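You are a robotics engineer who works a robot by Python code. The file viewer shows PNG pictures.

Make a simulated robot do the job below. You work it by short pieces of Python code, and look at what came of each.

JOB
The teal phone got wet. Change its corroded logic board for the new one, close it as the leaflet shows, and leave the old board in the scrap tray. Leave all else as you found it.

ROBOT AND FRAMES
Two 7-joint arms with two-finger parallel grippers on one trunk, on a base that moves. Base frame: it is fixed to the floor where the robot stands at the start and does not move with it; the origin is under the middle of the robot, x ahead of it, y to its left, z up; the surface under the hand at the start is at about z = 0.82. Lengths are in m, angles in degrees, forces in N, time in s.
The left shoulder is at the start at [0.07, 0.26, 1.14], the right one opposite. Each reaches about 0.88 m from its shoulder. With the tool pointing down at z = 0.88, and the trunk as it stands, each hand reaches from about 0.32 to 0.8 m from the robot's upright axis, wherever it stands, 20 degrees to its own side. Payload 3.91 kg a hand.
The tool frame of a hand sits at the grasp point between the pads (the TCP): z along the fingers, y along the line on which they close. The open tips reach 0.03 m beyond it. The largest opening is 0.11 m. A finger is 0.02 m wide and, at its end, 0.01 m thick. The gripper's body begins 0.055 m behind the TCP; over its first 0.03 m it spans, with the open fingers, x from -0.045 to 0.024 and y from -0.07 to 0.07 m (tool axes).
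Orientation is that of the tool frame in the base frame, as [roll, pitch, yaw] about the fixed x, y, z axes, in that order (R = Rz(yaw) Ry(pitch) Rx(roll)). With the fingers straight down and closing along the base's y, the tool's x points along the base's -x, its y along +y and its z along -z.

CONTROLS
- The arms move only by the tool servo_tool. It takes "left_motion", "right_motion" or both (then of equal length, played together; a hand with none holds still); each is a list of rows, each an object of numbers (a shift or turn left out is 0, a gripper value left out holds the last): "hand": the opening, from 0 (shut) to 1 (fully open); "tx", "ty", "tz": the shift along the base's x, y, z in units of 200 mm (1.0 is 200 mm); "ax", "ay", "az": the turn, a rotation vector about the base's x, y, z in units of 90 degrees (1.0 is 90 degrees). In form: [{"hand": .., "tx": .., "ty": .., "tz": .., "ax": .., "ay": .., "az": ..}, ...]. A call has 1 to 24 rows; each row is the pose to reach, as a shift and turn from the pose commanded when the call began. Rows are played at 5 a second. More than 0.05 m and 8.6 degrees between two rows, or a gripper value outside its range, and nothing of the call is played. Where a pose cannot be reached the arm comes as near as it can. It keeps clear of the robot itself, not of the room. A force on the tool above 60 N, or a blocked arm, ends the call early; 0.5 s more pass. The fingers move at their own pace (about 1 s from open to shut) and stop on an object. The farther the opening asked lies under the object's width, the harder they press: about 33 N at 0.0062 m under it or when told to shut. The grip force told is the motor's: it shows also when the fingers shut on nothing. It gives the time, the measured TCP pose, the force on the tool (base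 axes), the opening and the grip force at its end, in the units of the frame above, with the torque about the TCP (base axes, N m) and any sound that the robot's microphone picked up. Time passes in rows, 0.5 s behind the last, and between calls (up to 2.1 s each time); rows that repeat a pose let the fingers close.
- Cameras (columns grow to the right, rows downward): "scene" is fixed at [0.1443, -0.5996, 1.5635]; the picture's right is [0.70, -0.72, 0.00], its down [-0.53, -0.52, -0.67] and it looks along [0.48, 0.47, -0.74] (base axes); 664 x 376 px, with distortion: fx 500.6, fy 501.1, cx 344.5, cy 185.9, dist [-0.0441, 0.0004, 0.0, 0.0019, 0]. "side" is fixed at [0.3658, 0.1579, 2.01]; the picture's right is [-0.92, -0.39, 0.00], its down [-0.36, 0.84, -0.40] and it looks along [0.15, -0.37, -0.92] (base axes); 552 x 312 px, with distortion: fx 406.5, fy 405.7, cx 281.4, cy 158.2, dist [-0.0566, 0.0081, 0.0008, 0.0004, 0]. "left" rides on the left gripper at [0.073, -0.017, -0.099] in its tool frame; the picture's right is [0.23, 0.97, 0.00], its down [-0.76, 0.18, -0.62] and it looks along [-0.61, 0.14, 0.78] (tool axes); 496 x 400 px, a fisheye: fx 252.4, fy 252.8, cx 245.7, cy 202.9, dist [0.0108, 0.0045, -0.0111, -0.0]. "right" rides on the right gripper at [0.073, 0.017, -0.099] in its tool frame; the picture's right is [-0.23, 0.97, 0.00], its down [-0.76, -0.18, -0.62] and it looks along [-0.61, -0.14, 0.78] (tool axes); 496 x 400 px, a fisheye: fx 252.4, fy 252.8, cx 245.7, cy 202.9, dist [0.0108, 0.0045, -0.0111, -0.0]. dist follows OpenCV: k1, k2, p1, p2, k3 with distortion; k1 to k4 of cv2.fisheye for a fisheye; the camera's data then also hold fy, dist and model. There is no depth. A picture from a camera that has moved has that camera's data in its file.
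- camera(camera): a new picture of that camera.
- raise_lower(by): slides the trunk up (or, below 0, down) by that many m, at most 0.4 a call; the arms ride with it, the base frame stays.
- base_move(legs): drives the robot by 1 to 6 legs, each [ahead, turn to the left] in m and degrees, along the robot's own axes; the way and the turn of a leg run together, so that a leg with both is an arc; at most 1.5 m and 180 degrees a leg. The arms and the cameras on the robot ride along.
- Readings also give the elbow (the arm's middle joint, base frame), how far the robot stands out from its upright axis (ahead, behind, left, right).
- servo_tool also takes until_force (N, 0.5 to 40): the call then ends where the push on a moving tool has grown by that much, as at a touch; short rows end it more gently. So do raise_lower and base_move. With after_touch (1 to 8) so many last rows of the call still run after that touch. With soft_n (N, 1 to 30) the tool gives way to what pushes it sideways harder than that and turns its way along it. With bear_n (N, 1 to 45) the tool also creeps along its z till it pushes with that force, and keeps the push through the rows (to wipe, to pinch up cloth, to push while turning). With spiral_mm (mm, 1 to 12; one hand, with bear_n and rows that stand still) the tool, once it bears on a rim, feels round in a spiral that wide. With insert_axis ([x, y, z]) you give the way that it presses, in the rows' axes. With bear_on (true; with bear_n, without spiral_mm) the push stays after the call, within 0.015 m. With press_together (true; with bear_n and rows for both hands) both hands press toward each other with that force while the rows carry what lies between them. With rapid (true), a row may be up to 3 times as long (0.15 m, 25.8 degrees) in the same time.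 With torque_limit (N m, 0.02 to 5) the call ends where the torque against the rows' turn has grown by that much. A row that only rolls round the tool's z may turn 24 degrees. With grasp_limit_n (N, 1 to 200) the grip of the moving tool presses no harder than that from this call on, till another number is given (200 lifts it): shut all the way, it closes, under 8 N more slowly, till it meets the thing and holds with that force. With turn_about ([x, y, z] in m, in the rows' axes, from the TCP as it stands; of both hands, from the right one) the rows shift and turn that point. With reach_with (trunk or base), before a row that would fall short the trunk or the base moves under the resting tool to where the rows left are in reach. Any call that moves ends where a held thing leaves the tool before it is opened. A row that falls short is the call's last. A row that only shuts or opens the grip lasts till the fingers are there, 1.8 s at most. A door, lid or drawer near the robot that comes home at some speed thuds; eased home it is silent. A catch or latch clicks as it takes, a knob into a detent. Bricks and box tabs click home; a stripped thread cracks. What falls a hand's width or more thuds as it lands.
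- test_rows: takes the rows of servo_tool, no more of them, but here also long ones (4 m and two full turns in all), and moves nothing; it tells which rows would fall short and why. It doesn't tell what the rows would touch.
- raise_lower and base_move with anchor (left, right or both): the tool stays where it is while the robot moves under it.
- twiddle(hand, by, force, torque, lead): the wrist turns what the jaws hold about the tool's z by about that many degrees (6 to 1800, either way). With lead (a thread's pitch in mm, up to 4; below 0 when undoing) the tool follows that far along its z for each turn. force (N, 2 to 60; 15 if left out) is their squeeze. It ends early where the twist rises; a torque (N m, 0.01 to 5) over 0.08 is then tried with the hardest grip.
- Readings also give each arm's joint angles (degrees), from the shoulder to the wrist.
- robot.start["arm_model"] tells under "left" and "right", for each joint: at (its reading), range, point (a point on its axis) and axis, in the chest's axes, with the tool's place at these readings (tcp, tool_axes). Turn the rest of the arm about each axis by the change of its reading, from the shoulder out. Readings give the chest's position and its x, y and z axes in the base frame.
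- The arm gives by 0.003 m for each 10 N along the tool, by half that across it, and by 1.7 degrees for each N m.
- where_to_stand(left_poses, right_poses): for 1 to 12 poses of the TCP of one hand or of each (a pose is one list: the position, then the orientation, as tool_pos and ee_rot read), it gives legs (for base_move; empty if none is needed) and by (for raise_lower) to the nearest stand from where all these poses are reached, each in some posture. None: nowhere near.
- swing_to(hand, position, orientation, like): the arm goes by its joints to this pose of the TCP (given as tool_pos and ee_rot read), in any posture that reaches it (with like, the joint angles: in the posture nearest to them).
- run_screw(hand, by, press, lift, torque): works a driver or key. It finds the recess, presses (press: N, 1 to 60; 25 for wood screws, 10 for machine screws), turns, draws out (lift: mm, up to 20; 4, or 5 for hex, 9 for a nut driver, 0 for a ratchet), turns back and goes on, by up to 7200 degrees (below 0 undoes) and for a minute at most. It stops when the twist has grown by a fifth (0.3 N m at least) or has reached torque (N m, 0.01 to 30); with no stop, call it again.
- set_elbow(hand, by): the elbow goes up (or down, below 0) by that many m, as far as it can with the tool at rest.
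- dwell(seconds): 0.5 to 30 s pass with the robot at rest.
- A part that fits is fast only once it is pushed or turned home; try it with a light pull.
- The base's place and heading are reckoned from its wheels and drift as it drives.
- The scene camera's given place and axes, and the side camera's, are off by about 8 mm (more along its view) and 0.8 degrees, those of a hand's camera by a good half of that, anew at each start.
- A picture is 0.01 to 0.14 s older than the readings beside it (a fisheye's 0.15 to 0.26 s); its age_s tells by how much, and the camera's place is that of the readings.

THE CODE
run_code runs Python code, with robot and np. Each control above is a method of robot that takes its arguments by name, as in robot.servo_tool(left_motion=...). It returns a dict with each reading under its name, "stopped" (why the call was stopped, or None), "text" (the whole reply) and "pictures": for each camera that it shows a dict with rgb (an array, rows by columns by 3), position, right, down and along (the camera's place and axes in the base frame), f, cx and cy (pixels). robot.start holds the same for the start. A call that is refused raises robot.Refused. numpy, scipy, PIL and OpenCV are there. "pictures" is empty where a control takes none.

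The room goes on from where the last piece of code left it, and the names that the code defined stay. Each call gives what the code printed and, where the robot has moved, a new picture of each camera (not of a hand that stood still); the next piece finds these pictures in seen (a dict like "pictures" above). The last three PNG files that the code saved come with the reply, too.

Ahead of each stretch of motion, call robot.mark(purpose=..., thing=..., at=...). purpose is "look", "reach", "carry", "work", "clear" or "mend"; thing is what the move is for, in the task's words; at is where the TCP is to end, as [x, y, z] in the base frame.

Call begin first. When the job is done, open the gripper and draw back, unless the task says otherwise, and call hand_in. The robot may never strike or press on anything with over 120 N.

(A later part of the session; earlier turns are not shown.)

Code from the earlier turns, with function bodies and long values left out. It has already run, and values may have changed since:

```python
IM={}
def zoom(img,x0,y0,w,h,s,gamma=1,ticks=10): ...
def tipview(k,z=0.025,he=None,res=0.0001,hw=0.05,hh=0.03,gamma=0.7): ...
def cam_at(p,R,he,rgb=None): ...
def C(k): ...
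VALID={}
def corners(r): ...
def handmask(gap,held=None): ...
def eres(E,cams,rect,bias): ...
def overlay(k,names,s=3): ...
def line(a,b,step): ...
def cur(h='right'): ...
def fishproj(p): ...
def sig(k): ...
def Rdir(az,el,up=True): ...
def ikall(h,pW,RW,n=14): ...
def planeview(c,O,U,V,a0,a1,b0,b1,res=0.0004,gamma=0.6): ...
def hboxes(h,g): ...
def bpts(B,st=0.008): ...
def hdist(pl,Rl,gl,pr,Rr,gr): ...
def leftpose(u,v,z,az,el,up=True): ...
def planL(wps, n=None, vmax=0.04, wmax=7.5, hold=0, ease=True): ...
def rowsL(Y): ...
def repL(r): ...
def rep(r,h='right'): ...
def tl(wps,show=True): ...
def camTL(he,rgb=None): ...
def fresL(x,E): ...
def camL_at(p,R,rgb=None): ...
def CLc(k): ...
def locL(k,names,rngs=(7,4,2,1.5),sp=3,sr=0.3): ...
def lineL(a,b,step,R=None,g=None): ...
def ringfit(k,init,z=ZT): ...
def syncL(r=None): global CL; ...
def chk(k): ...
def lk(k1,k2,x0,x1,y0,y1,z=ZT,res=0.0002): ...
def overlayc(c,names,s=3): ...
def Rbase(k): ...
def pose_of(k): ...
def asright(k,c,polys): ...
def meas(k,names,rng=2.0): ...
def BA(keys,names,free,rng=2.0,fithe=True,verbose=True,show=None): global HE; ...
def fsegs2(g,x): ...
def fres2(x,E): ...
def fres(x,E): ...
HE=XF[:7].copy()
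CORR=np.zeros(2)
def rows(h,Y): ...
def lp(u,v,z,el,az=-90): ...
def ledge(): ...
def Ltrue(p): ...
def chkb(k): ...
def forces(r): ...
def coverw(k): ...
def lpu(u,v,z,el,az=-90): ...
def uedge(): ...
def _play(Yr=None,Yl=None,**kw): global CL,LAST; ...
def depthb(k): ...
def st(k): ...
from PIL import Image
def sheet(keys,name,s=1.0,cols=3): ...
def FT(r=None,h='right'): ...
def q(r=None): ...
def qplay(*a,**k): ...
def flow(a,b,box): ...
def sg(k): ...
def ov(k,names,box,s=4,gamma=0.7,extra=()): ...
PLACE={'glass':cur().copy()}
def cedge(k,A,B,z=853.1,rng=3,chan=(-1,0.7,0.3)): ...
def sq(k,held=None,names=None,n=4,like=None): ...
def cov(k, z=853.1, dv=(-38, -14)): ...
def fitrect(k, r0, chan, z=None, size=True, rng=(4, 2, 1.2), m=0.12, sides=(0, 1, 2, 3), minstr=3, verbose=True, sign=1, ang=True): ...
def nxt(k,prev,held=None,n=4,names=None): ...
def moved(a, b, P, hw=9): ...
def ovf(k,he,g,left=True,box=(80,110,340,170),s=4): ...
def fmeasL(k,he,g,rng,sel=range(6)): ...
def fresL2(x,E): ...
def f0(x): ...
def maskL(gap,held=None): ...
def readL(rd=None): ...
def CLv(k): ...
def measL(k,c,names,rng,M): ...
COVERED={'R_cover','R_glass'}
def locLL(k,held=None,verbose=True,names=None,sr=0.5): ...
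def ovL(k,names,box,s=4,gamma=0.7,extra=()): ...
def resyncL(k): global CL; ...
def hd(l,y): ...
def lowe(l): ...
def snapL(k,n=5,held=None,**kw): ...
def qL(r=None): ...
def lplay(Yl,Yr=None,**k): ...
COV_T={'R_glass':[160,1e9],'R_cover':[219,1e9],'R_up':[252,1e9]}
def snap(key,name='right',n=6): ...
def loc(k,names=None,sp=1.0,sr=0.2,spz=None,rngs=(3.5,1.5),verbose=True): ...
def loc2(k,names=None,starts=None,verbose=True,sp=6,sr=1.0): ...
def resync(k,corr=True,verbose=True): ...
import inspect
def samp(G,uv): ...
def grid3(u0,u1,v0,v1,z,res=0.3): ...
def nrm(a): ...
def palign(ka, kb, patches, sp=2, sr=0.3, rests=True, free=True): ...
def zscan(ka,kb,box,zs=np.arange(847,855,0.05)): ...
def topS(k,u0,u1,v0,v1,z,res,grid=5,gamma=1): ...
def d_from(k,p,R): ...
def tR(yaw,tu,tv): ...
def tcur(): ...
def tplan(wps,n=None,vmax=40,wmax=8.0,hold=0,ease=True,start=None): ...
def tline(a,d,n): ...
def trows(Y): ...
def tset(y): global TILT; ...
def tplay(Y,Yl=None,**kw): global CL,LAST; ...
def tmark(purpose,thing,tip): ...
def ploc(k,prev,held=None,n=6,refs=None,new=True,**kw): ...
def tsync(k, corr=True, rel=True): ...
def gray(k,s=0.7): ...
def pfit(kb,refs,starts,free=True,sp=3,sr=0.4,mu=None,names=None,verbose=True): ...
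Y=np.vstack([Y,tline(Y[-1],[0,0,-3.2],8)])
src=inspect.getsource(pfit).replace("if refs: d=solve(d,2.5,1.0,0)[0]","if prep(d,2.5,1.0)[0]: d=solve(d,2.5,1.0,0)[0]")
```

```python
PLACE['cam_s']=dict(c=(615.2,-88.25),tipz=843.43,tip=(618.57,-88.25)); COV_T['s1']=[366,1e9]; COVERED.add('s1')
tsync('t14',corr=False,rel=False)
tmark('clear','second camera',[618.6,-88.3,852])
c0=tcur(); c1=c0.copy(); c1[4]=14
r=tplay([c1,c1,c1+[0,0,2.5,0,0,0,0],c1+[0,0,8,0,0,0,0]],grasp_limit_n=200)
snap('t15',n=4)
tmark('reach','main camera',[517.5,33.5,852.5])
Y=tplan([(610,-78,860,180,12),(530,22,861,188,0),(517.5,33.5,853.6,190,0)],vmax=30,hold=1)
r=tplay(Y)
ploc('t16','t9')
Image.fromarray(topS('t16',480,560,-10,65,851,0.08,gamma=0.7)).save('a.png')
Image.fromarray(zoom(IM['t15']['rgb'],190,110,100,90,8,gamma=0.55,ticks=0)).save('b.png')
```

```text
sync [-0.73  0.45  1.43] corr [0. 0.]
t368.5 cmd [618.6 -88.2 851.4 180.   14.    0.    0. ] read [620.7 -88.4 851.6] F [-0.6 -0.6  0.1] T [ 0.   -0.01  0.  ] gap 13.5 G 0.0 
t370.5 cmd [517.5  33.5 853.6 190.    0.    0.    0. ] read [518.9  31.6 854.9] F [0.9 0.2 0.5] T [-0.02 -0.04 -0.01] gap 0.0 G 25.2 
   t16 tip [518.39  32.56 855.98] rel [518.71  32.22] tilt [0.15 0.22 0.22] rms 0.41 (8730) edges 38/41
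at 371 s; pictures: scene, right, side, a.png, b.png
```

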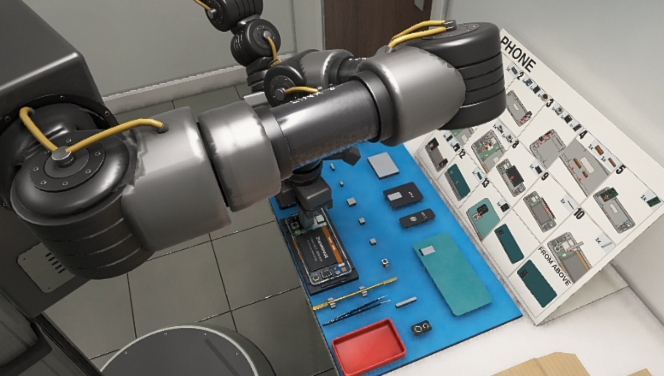

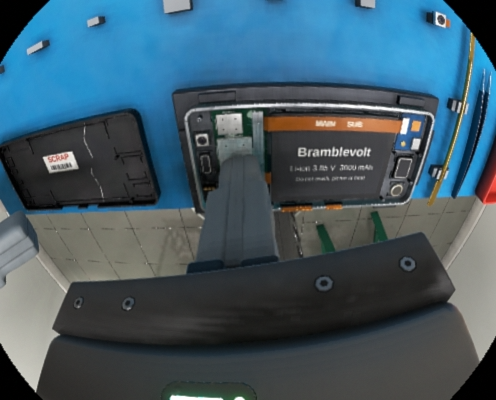

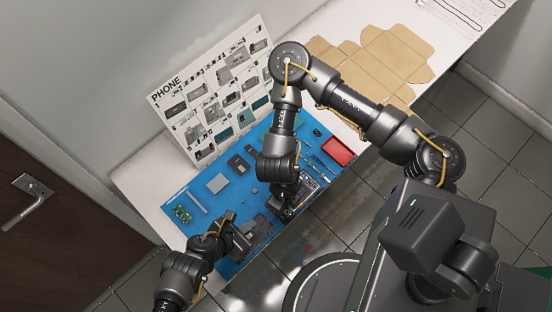

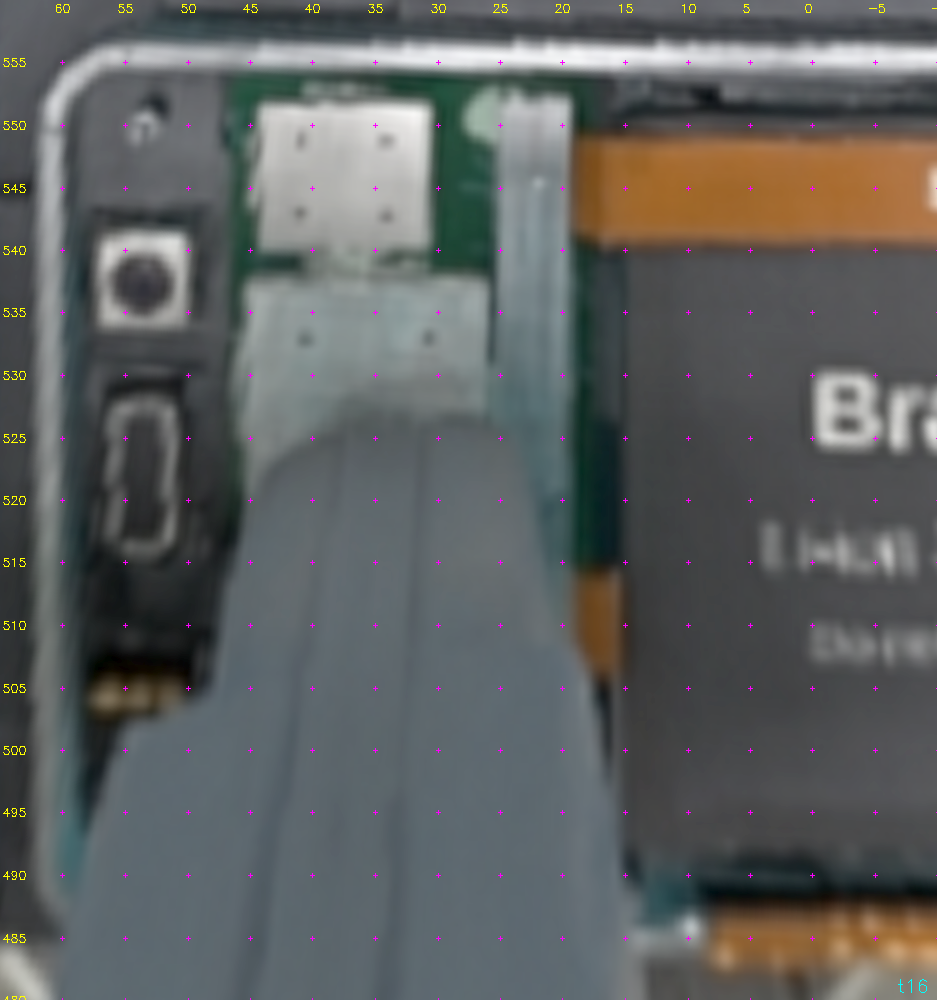

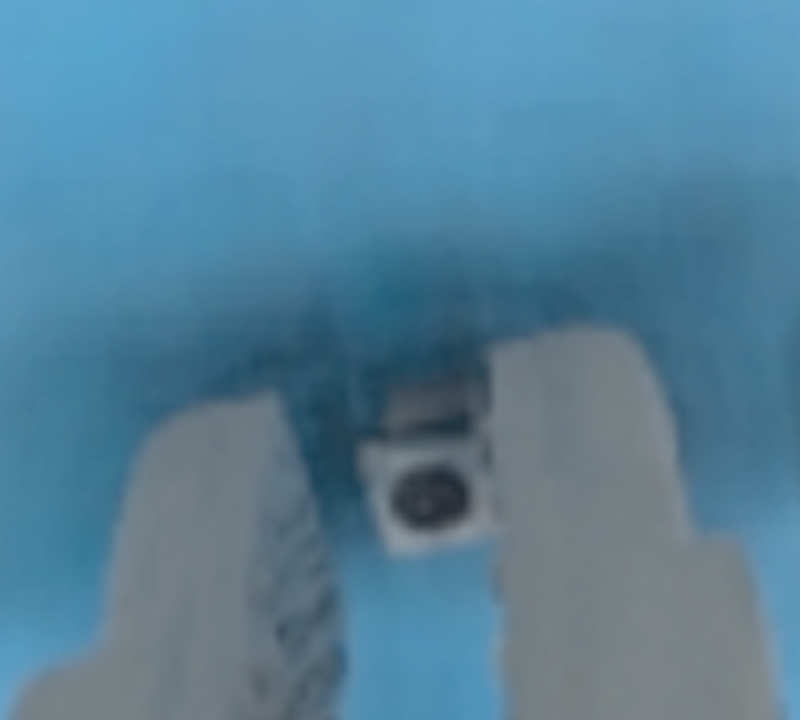

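```python
tsync('t16'); c=tcur(); c[2]-=0.4; tset(c); CORR[:]=[0,0]
tmark('work','main camera',[510,33.3,850])
Y=tplan([(516.2,33.3,851.6),(514.3,33.3,850.2)],n=5)
Y=np.vstack([Y,tline(Y[-1],[-3.8,0,-0.3],4)]); Y=np.vstack([Y,Y[-1:]])
r=tplay(Y)
ploc('t17','t16')
```

```text
sync [ 1.21 -1.28  2.38] corr [-0.15 -0.22]
t372.6 cmd [510.5  33.3 849.9 190.    0.    0.    0. ] read [513.4  34.2 850.2] F [ 5.2 -0.1  4.6] T [-0.03 -0.15 -0.03] gap 0.0 G 25.6 
   t17 tip [513.88  33.54 850.45] rel [513.88  33.54] tilt [-0.01  0.26  0.43] rms 0.39 (8730) edges 0/0
at 373 s; pictures: scene, right, side
```

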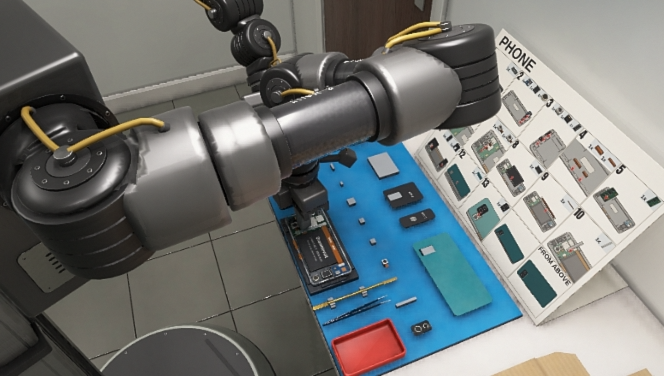

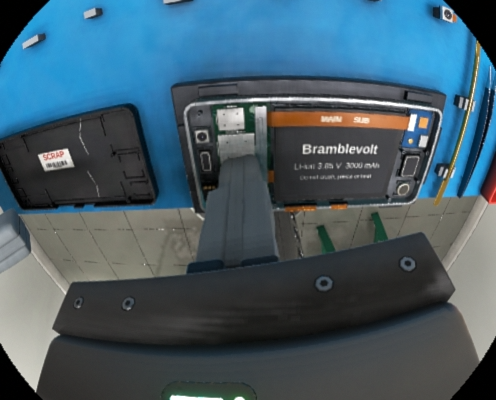

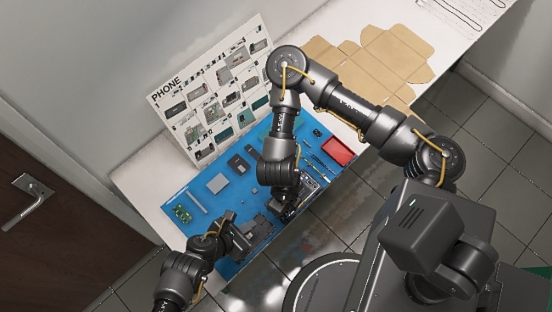

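```python
c0=tcur(); c1=c0+[-1.8,0,0.5,0,0,0,0]; c2=c1+[0,0,0.45,0,0,0,3.0]
r=tplay(np.vstack([tline(c0,c1-c0,2),tline(c1,c2-c1,4),[c2]]))
ploc('t18','t17')
snapL('l41')
Image.fromarray(zoom(IM['l41']['rgb'],210,30,100,90,9,gamma=0.7)).save('b.png')
```

```text
t374.2 cmd [508.7  33.3 850.8 190.    0.    0.    3. ] read [513.7  34.  850.6] F [ 7.6 -0.3  2.4] T [-0.08 -0.18 -0.02] gap 0.0 G 25.5 HEARD pop
   t18 tip [512.6   33.08 850.42] rel [512.6   33.08] tilt [-0.13 -0.1   0.28] rms 0.39 (8730) edges 0/0
   l41 lower [527.9  149.3  905.19] upper [527.93 135.88 918.92] el 44.34 az 90.21 roll -0.08 d [ 1.69 -0.08  6.41  0.25  0.34  0.19] sd [0.19 0.35 0.49] score 120/212
at 374 s; pictures: scene, side, b.png
```

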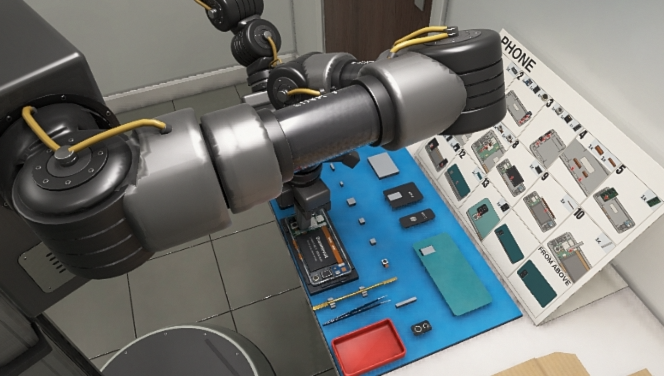

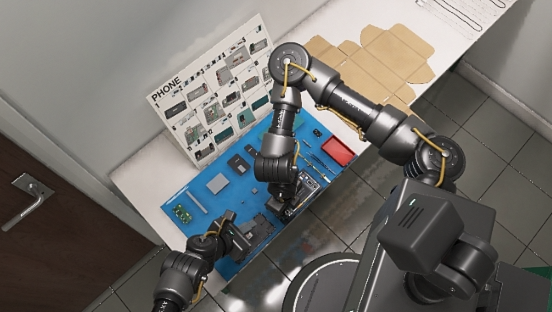

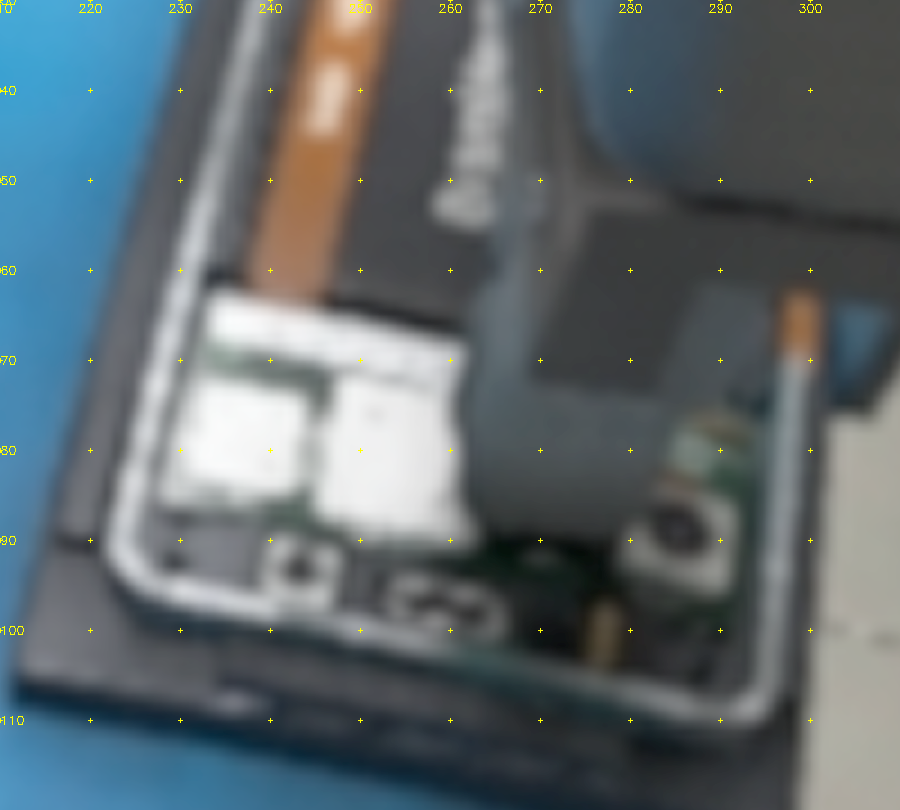

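```python
tmark('reach','main camera',[498.5,38.5,851.1])
c0=tcur()
Y=tline(c0,[6.5,0,0.9],4)
Y2=tplan([(513,34.5,856,187,8,0,2),(500,38.2,856.5,181,16,0,0),(498.6,38.5,854.2,180,16,0,0)],start=Y[-1],n=7,hold=2)
r=tplay(np.vstack([Y,Y2]))
ploc('t19','t0')
Image.fromarray(topS('t19',480,530,5,65,852,0.08,gamma=0.7)).save('a.png')
```

```text
t377.4 cmd [498.6  38.5 854.2 180.   16.    0.    0. ] read [499.4  38.4 852. ] F [-0.  0. -0.] T [-0.03 -0.04  0.  ] gap 21.6 G 0.0 
   t19 tip [499.1   38.89 853.36] rel [498.66  38.58] tilt [-0.07  0.22  0.59] rms 0.42 (8730) edges 2/2
at 377 s; pictures: scene, right, side, a.png
```

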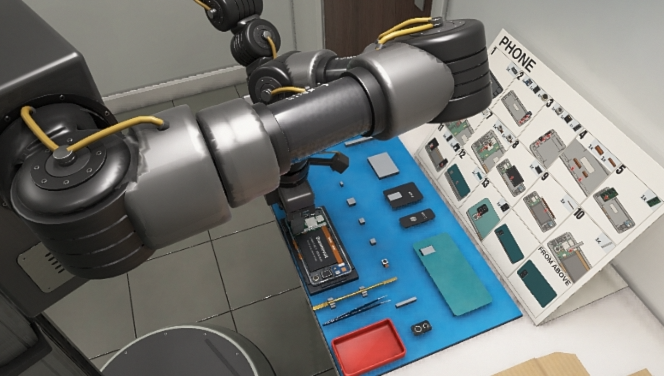

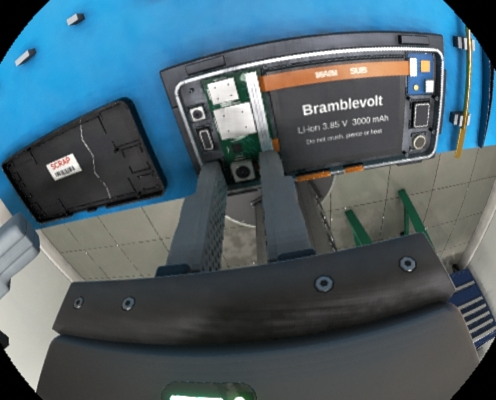

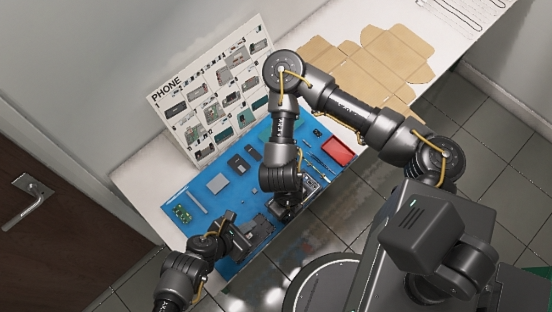

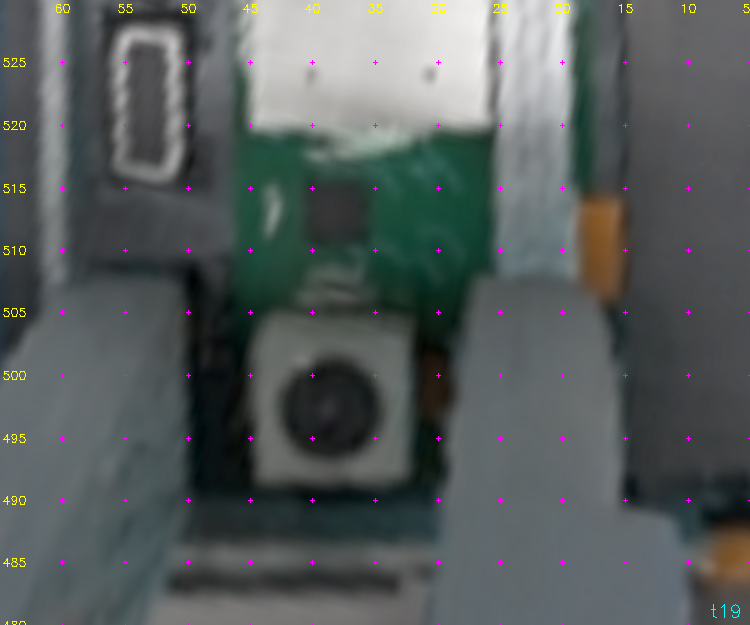

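```python
_tplan=tplan
def tplan(wps,**k):
    Y=_tplan(wps,**k); g=(tcur() if k.get('start') is None else k['start'])[4]; gf=Y[-1,4]
    for i in range(len(Y)):
        w=Y[i,4]
        if abs(w-gf)<3.3 and abs(g-gf)>=3.0 or (i==len(Y)-1): g=gf
        elif abs(w-g)>=3.3 and abs(w-gf)>=3.3: g=w
        Y[i,4]=g
    return Y
tsync('t19',corr=False)
Y=tplan([(498.4,38.5,852.2)],n=3); Y=np.vstack([Y,tline(Y[-1],[0,0,-1.3],3),[Y[-1]+[0,0,-1.3,0,0,0,0]]])
r=tplay(Y)
ploc('t20','t19')
```

```text
sync [ 0.06  0.08 -0.84] corr [0. 0.]
t378.9 cmd [498.4  38.5 850.9 180.   16.    0.    0. ] read [499.   39.  850.1] F [-0.2  0.2  2.3] T [ 0.02 -0.01  0.  ] gap 15.8 G 0.1 
   t20 tip [499.13  38.77 851.43] rel [499.13  38.77] tilt [0.07 0.26 0.57] rms 0.41 (8730) edges 0/0
at 379 s; pictures: scene, right, side
```

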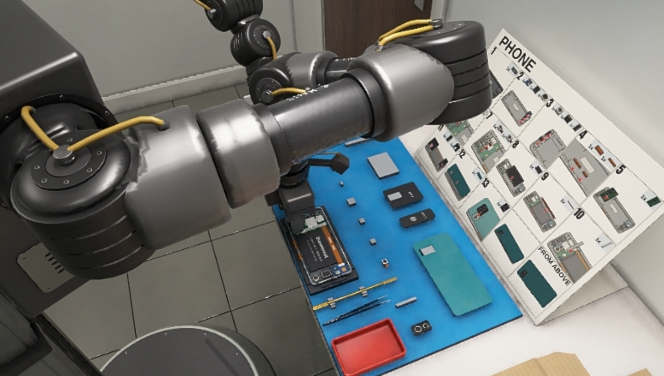

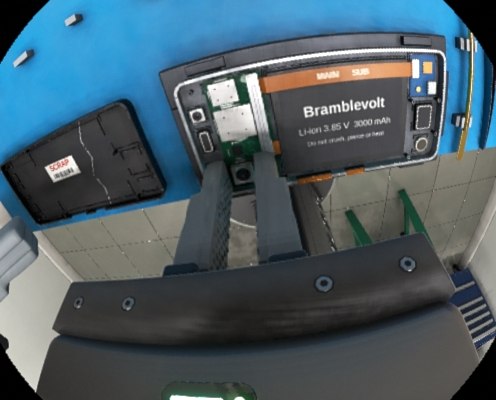

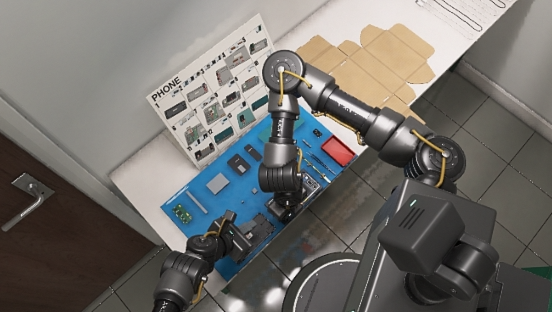

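```python
c0=tcur(); c1=c0+[0,0,0.8,0,0,0,0]; c2=c1.copy(); c2[4]=10.0
r=tplay([c1,c2,c2,c2,c2],grasp_limit_n=1)
if not r.get('heard') and not r['stopped'] and r['right_gripper_force']>1:
    tmark('carry','main camera',[617,-39,844])
    r=tplay(np.vstack([tline(c2,[0,0,3],3),tline(c2+[0,0,3,0,0,0,0],[0,0,9],2)]))
ploc('t21','t20',held=(-0.01,0.008,-0.007,0.013))
Image.fromarray(np.hstack([zoom(IM[k]['rgb'],190,120,100,90,8,gamma=0.55,ticks=0) for k in ['t20','t21']])).save('a.png')
```

```text
t380.5 cmd [498.4  38.5 851.7 180.   10.    0.    0. ] read [498.6  39.7 850.3] F [ 0.2 -0.1 -0.3] T [-0.   -0.02  0.02] gap 11.5 G 3.8 
t381.9 cmd [498.4  38.5 863.7 180.   10.    0.    0. ] read [497.9  38.3 863.6] F [-0.1  0.2  0.6] T [ 0.01 -0.01 -0.01] gap 11.6 G 2.8 
   t21 tip [499.85  38.   862.6 ] rel [498.8  38.1] tilt [-0.03  0.65  0.61] rms 0.44 (8730) edges 10/10
at 382 s; pictures: scene, right, side, a.png
```

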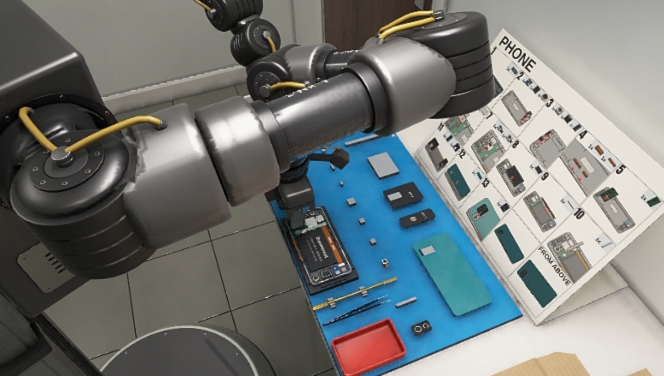

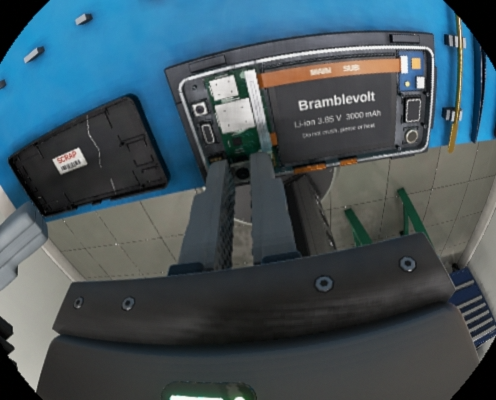

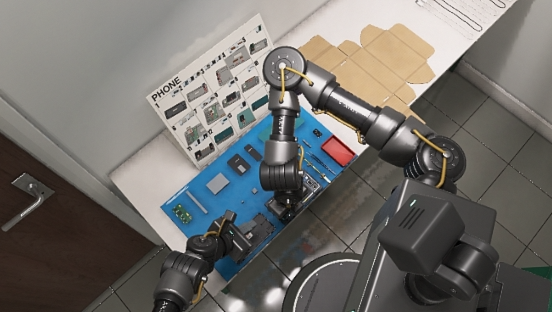

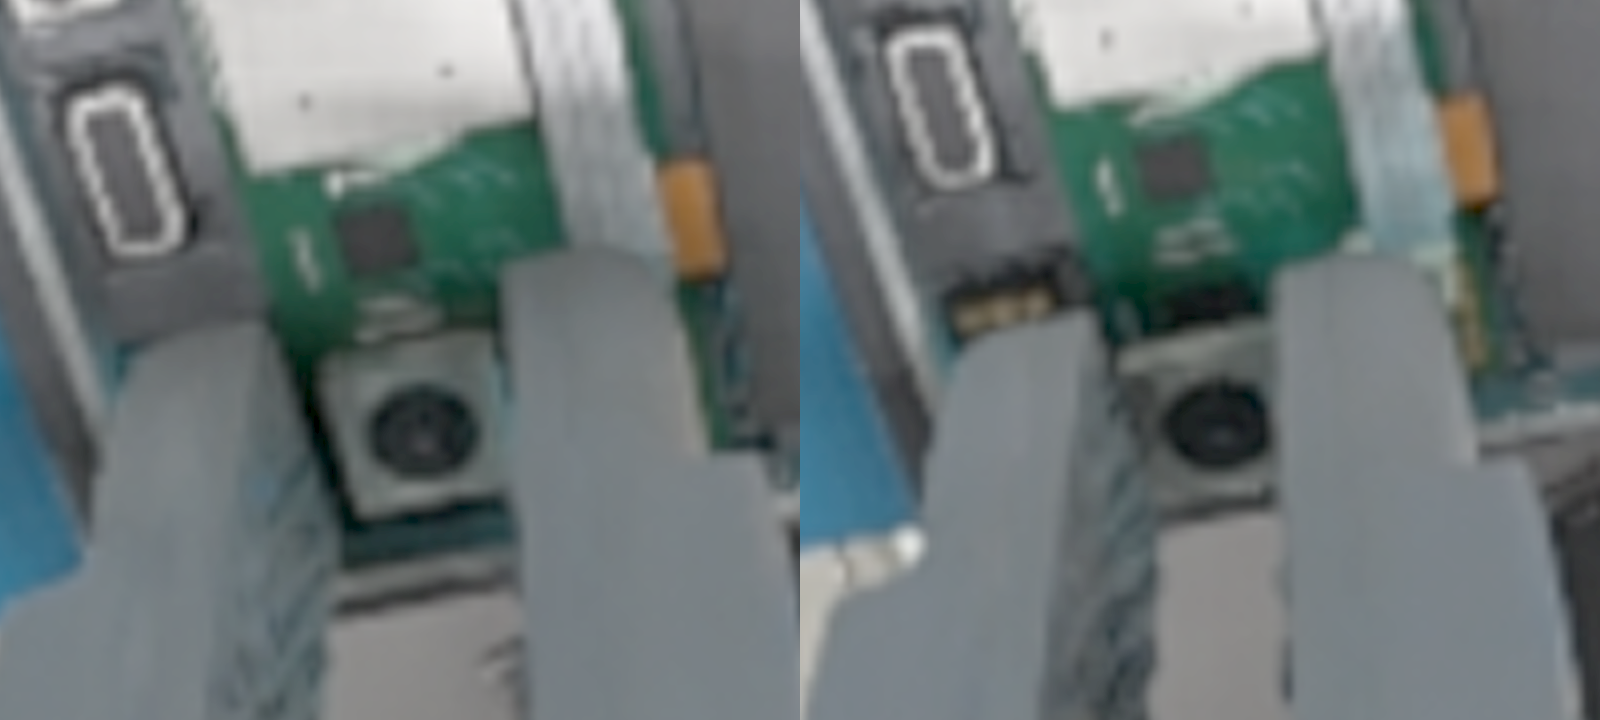

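```python
tsync('t21',corr=False)
Y=tplan([(520,28,866),(609,-33,858),(618.0,-38.7,848.5)],vmax=25,hold=2)
r=tplay(Y)
HB=(-0.01,0.008,-0.007,0.013)
ploc('t22','t13',held=HB)
Image.fromarray(tipview('t22',z=0.0238,he=HE,res=0.00005,hw=0.02,hh=0.015)).save('a.png')
```

```text
sync [ 0.4 -0.4 -1.1] corr [0. 0.]
t384.1 cmd [618.  -38.7 848.5 180.   10.    0.    0. ] read [616.5 -37.2 849. ] F [ 0.  -0.2 -0.3] T [-0.02  0.05  0.  ] gap 11.6 G 3.6 
   t22 tip [615.69 -37.14 848.37] rel [615.69 -37.14] tilt [ 0.15 -0.25  0.25] rms 0.00 (0) edges 134/152
at 384 s; pictures: scene, right, side, a.png
```

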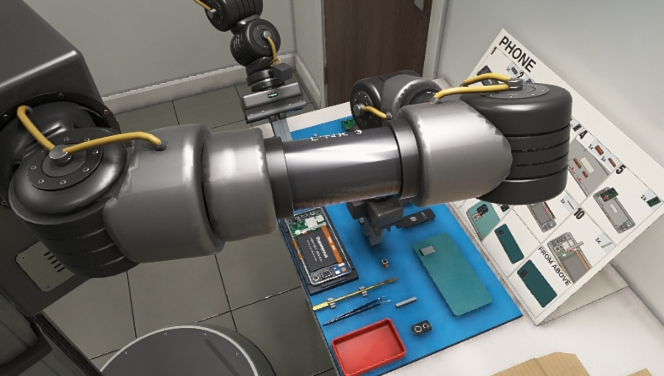

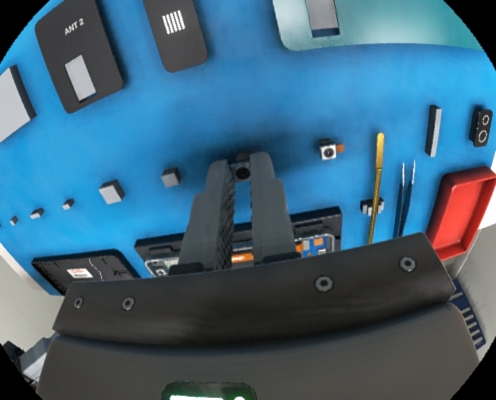

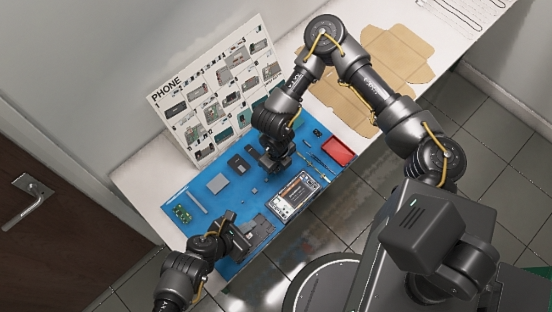

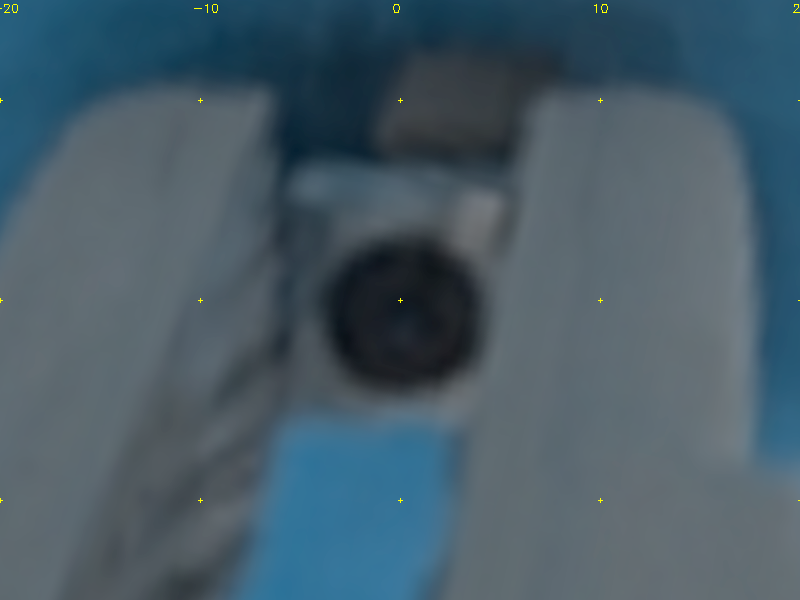

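```python
tsync('t22',corr=False,rel=False)
Y=tplan([(616.9,-39.1,845.8)],n=3); Y=np.vstack([Y,tline(Y[-1],[0,0,-3.2],8)])
r=tplay(Y,until_force=1.5)
ploc('t23','t22',held=HB)
```

```text
sync [-2.31  1.56 -0.13] corr [0. 0.]
t386.4 cmd [616.9 -39.1 842.6 180.   10.    0.    0. ] read [619.  -38.5 844.5] F [-1.2 -0.3  0.1] T [ 0.01  0.   -0.01] gap 11.9 G 2.6 
   > stopped in row 9 (right hand): the force on the tool changed by as much as was asked; the commanded pose now lies on the row's line, as far along as the tool got
STOPPED
   t23 tip [618.94 -38.48 844.09] rel [618.94 -38.48] tilt [ 0.17 -0.18  0.24] rms 0.00 (0) edges 130/149
at 386 s; pictures: scene, right, side
```

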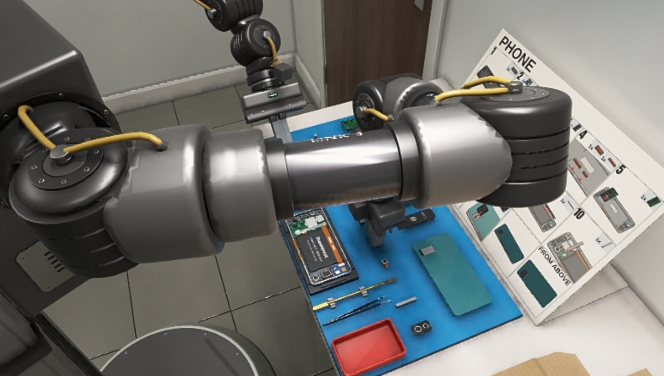

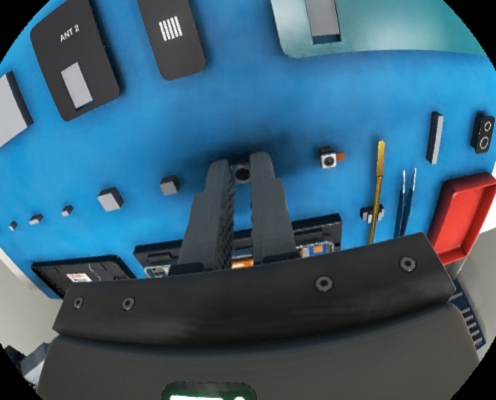

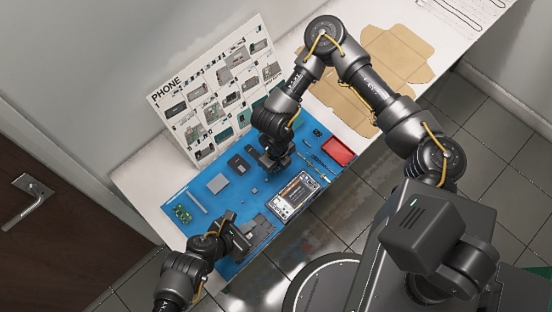

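```python
tsync('t23',corr=False,rel=False)
c0=tcur(); c1=c0+[-1.8,-0.5,0.1,0,0,0,0]; c2=c1.copy(); c2[4]=17
tmark('clear','main camera',[617,-39,852])
r=tplay([c1,c1,c1,c2,c2,c2+[0,0,2.5,0,0,0,0],c2+[0,0,8,0,0,0,0]],grasp_limit_n=1)
COV_T['s2']=[385,1e9]; COVERED.add('s2')
ploc('t24','t23')
Image.fromarray(topS('t24',600,635,-105,-20,845.3,0.07,gamma=0.6)).save('a.png')
print(VALID.keys())
```

```text
sync [2.04 0.62 1.49] corr [0. 0.]
t388.3 cmd [617.1 -39.  852.2 180.   17.    0.    0. ] read [618.9 -40.1 853.3] F [-0.1  1.1  0.1] T [-0.04  0.01  0.  ] gap 16.7 G 0.0 
   t24 tip [616.89 -39.87 851.27] rel [617.26 -39.82] tilt [ 0.12 -0.27  0.17] rms 0.43 (499) edges 132/151
dict_keys(['glass', 'R_cover', 'R_low', 'R_up', 'R_batt', 'R_flex', 's4', 's3', 's2', 's1', 'R_brk', 'R_glass', 't3'])
at 388 s; pictures: scene, right, side, a.png
```

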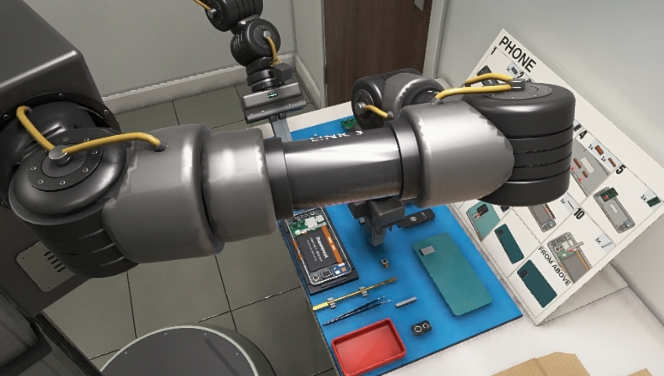

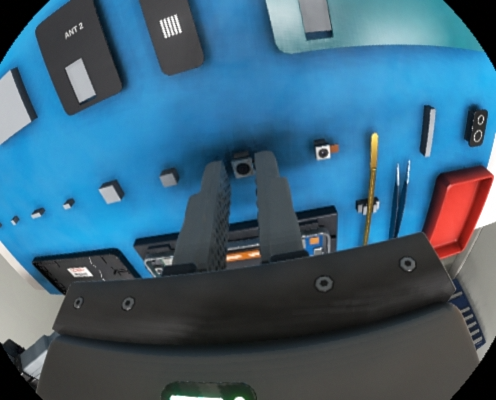

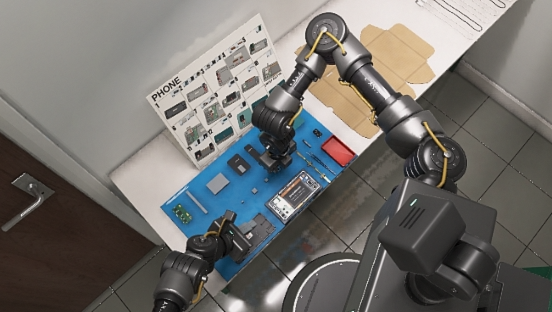

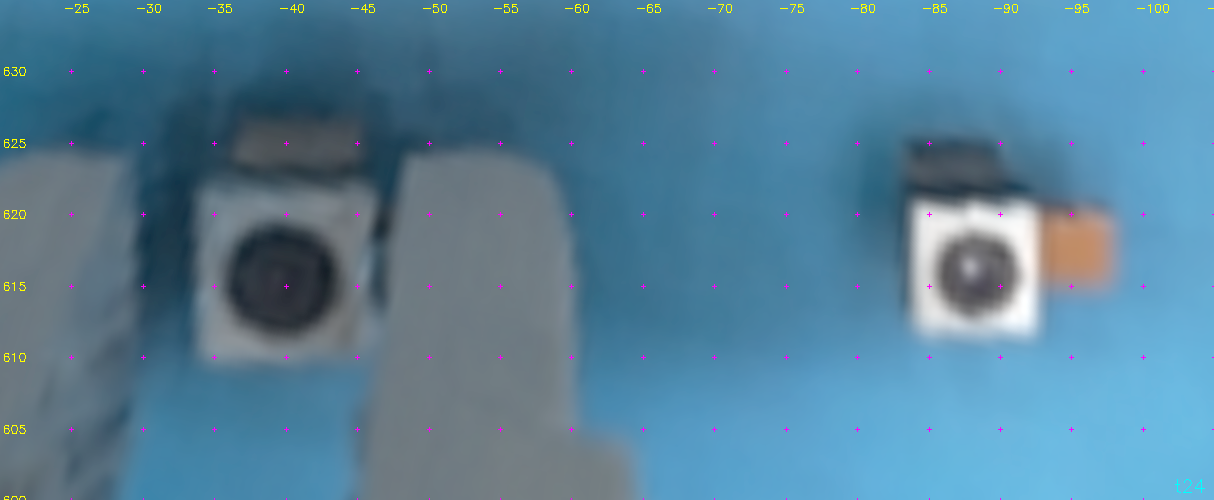

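```python
PLACE['cam_b']=dict(c=(615.7,-39.6),tipz=844.1)
tsync('t24',corr=False,rel=False); c=tcur(); c[2]+=0.7; tset(c)
tmark('reach','connector bracket',[507.5,22.3,849.3])
Y=tplan([(606,-33,860,180,17),(520,15,861,180,10,-4.5),(507.5,22.0,854,180,10,-5.5)],vmax=30,hold=2)
r=tplay(Y,grasp_limit_n=200)
ploc('u0','t0')
Image.fromarray(topS('u0',480,560,-10,65,850,0.08,gamma=0.7)).save('a.png')
```

```text
sync [-0.25 -0.88 -0.92] corr [0. 0.]
t390.1 cmd [507.5  22.  854.  180.   10.   -5.5   0. ] read [508.2  24.6 853.2] F [-0.1 -0.2 -0. ] T [-0.01 -0.    0.02] gap 9.8 G 0.1 
   u0 tip [509.18  21.38 855.04] rel [509.49  21.19] tilt [ 0.48 -0.01  0.36] rms 0.38 (8566) edges 28/29
at 390 s; pictures: scene, right, side, a.png
```

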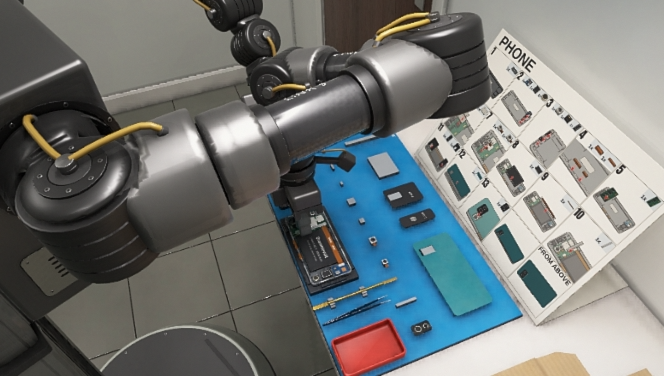

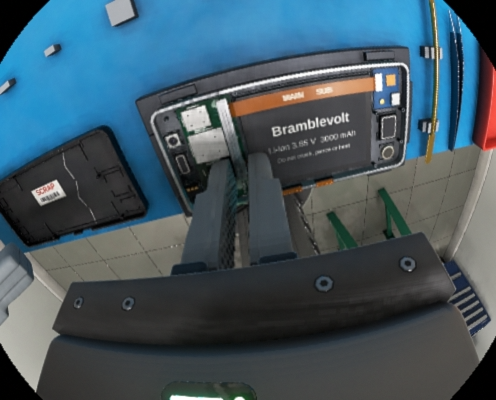

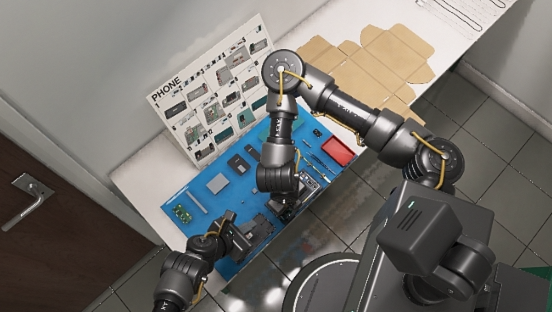

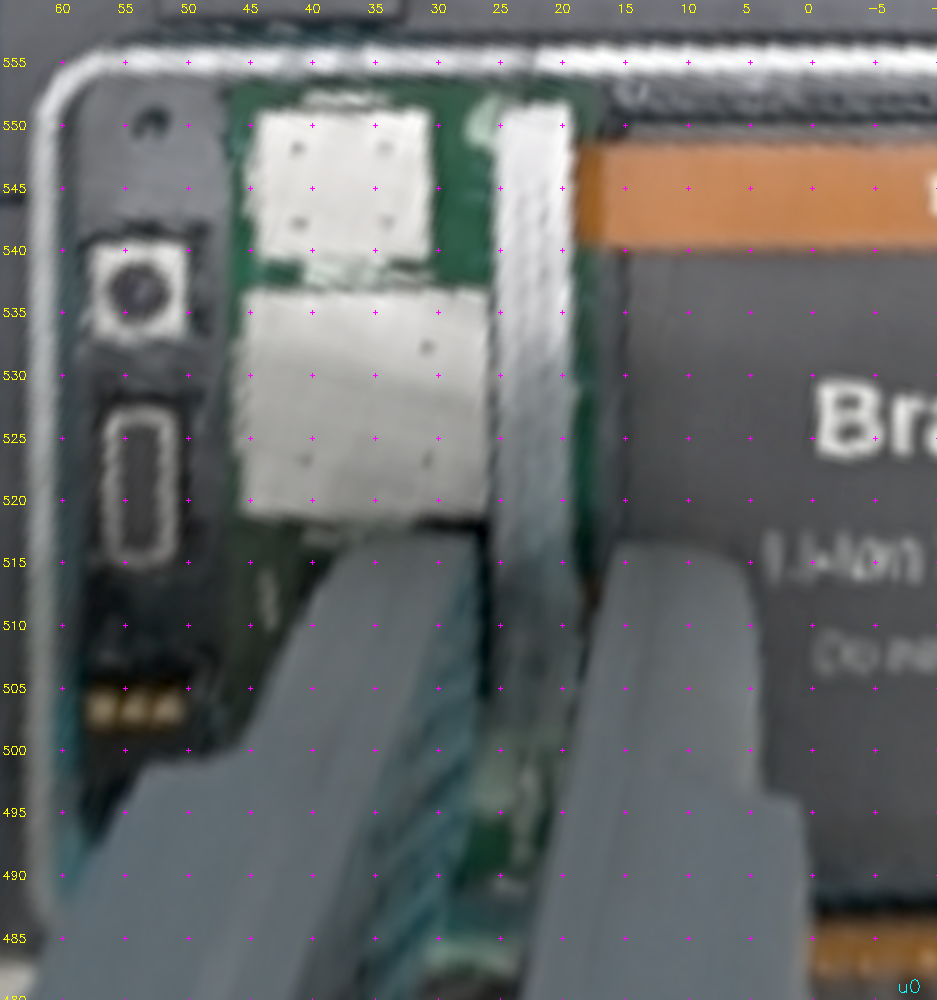

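```python
tsync('u0',corr=False)
Y=tplan([(507.0,22.3,851.6)],n=3); Y=np.vstack([Y,tline(Y[-1],[0,0,-3.2],7)])
r=tplay(Y,until_force=1.8)
ploc('u1','u0')
Image.fromarray(topS('u1',485,535,5,65,850,0.08,gamma=0.7)).save('a.png')
```

```text
sync [ 1.99 -0.81  1.04] corr [0. 0.]
t392.3 cmd [507.   22.3 848.4 180.   10.   -5.5   0. ] read [505.4  26.1 849.5] F [ 0.7 -0.7  0.1] T [ 0.01 -0.06 -0.03] gap 9.8 G 0.0 
   u1 tip [505.39  22.91 849.98] rel [505.48  22.65] tilt [ 0.2  -0.01  0.48] rms 0.39 (8647) edges 19/20
at 392 s; pictures: scene, right, side, a.png
```

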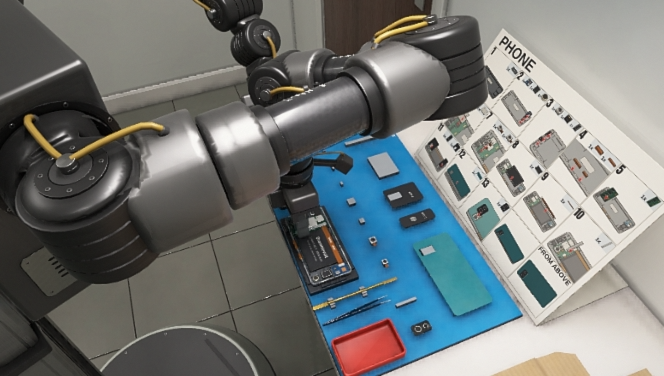

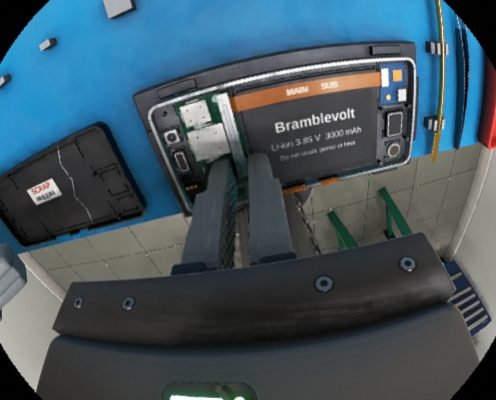

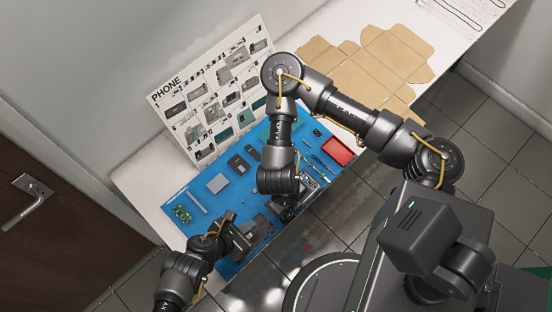

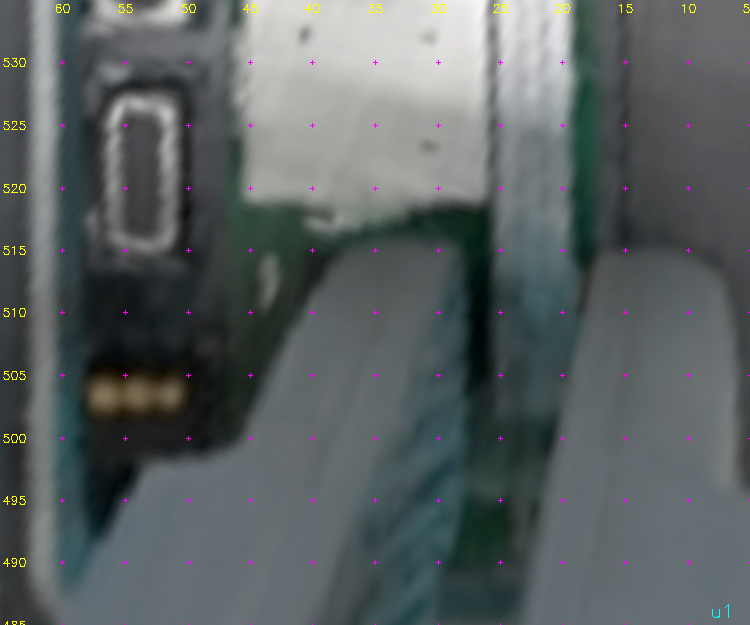

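```python
tmark('work','connector bracket',[506,18.5,849])
c0=tcur(); c1=c0+[0,-0.3,-0.8,0,0,0,0]; c1[4]=6.9
Y=np.vstack([[c1,c1],tline(c1,[0,-3.6,0],4)]); Y=np.vstack([Y,Y[-1:]])
r=tplay(Y)
ploc('u2','u1')
Image.fromarray(topS('u2',485,560,5,45,850,0.08,gamma=0.7)).save('a.png')
```

```text
t393.9 cmd [507.   18.4 847.6 180.    6.9  -5.5   0. ] read [504.9  23.5 849.7] F [0.1 4.1 3.1] T [ 0.15  0.03 -0.04] gap 7.0 G 0.6 
   u2 tip [504.86  21.3  849.81] rel [504.8   21.66] tilt [0.39 0.12 0.45] rms 0.40 (8672) edges 20/21
at 394 s; pictures: scene, side, a.png
```

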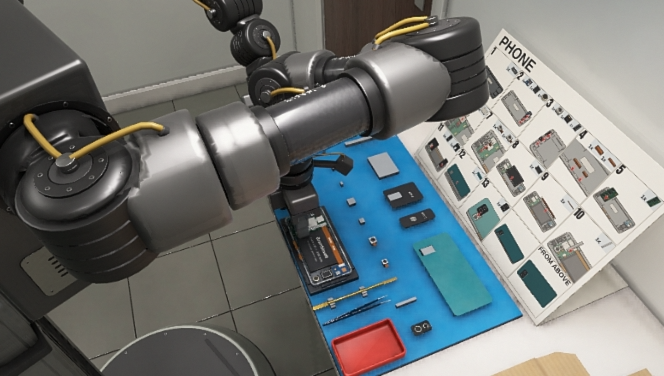

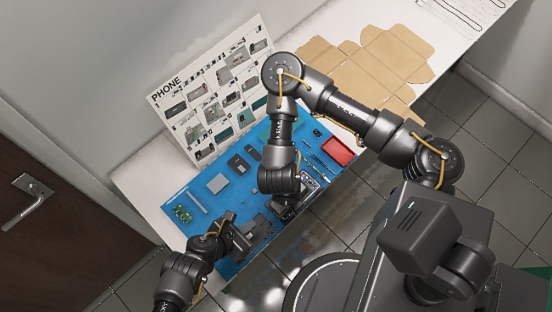

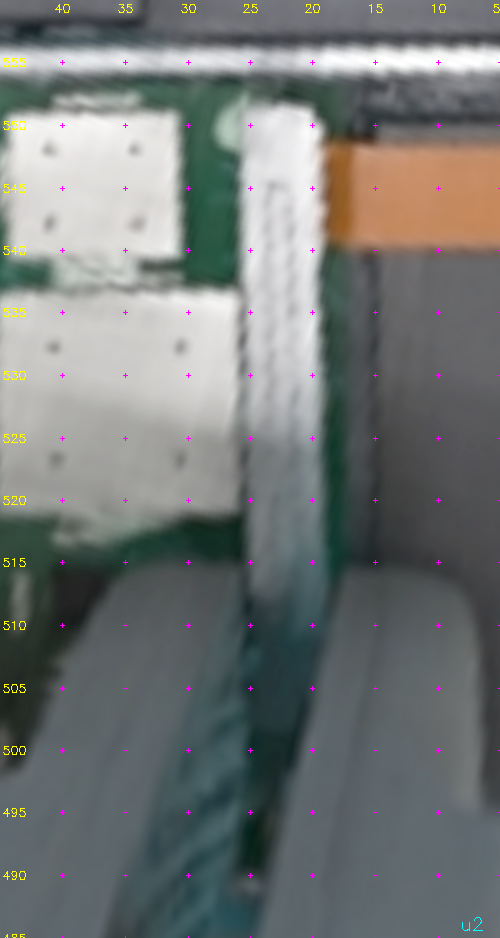

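```python
c0=tcur()
Y=np.vstack([tline(c0,[0,-2.2,0.5],3),tline(c0+[0,-2.2,0.5,0,0,0,0],[0,0,0.7],2)]); Y=np.vstack([Y,Y[-1:]])
r=tplay(Y)
ploc('u3','u2')
Image.fromarray(topS('u3',485,560,5,45,850,0.08,gamma=0.7)).save('a.png')
```

```text
t395.2 cmd [507.   16.2 848.8 180.    6.9  -5.5   0. ] read [504.7  19.7 848.9] F [-0.3  1.1  3.9] T [0.01 0.03 0.04] gap 7.2 G 0.8 HEARD pop
   u3 tip [505.2   16.31 850.11] rel [505.4  16.8] tilt [0.37 0.01 0.37] rms 0.41 (8430) edges 25/26
at 395 s; pictures: scene, right, side, a.png
```

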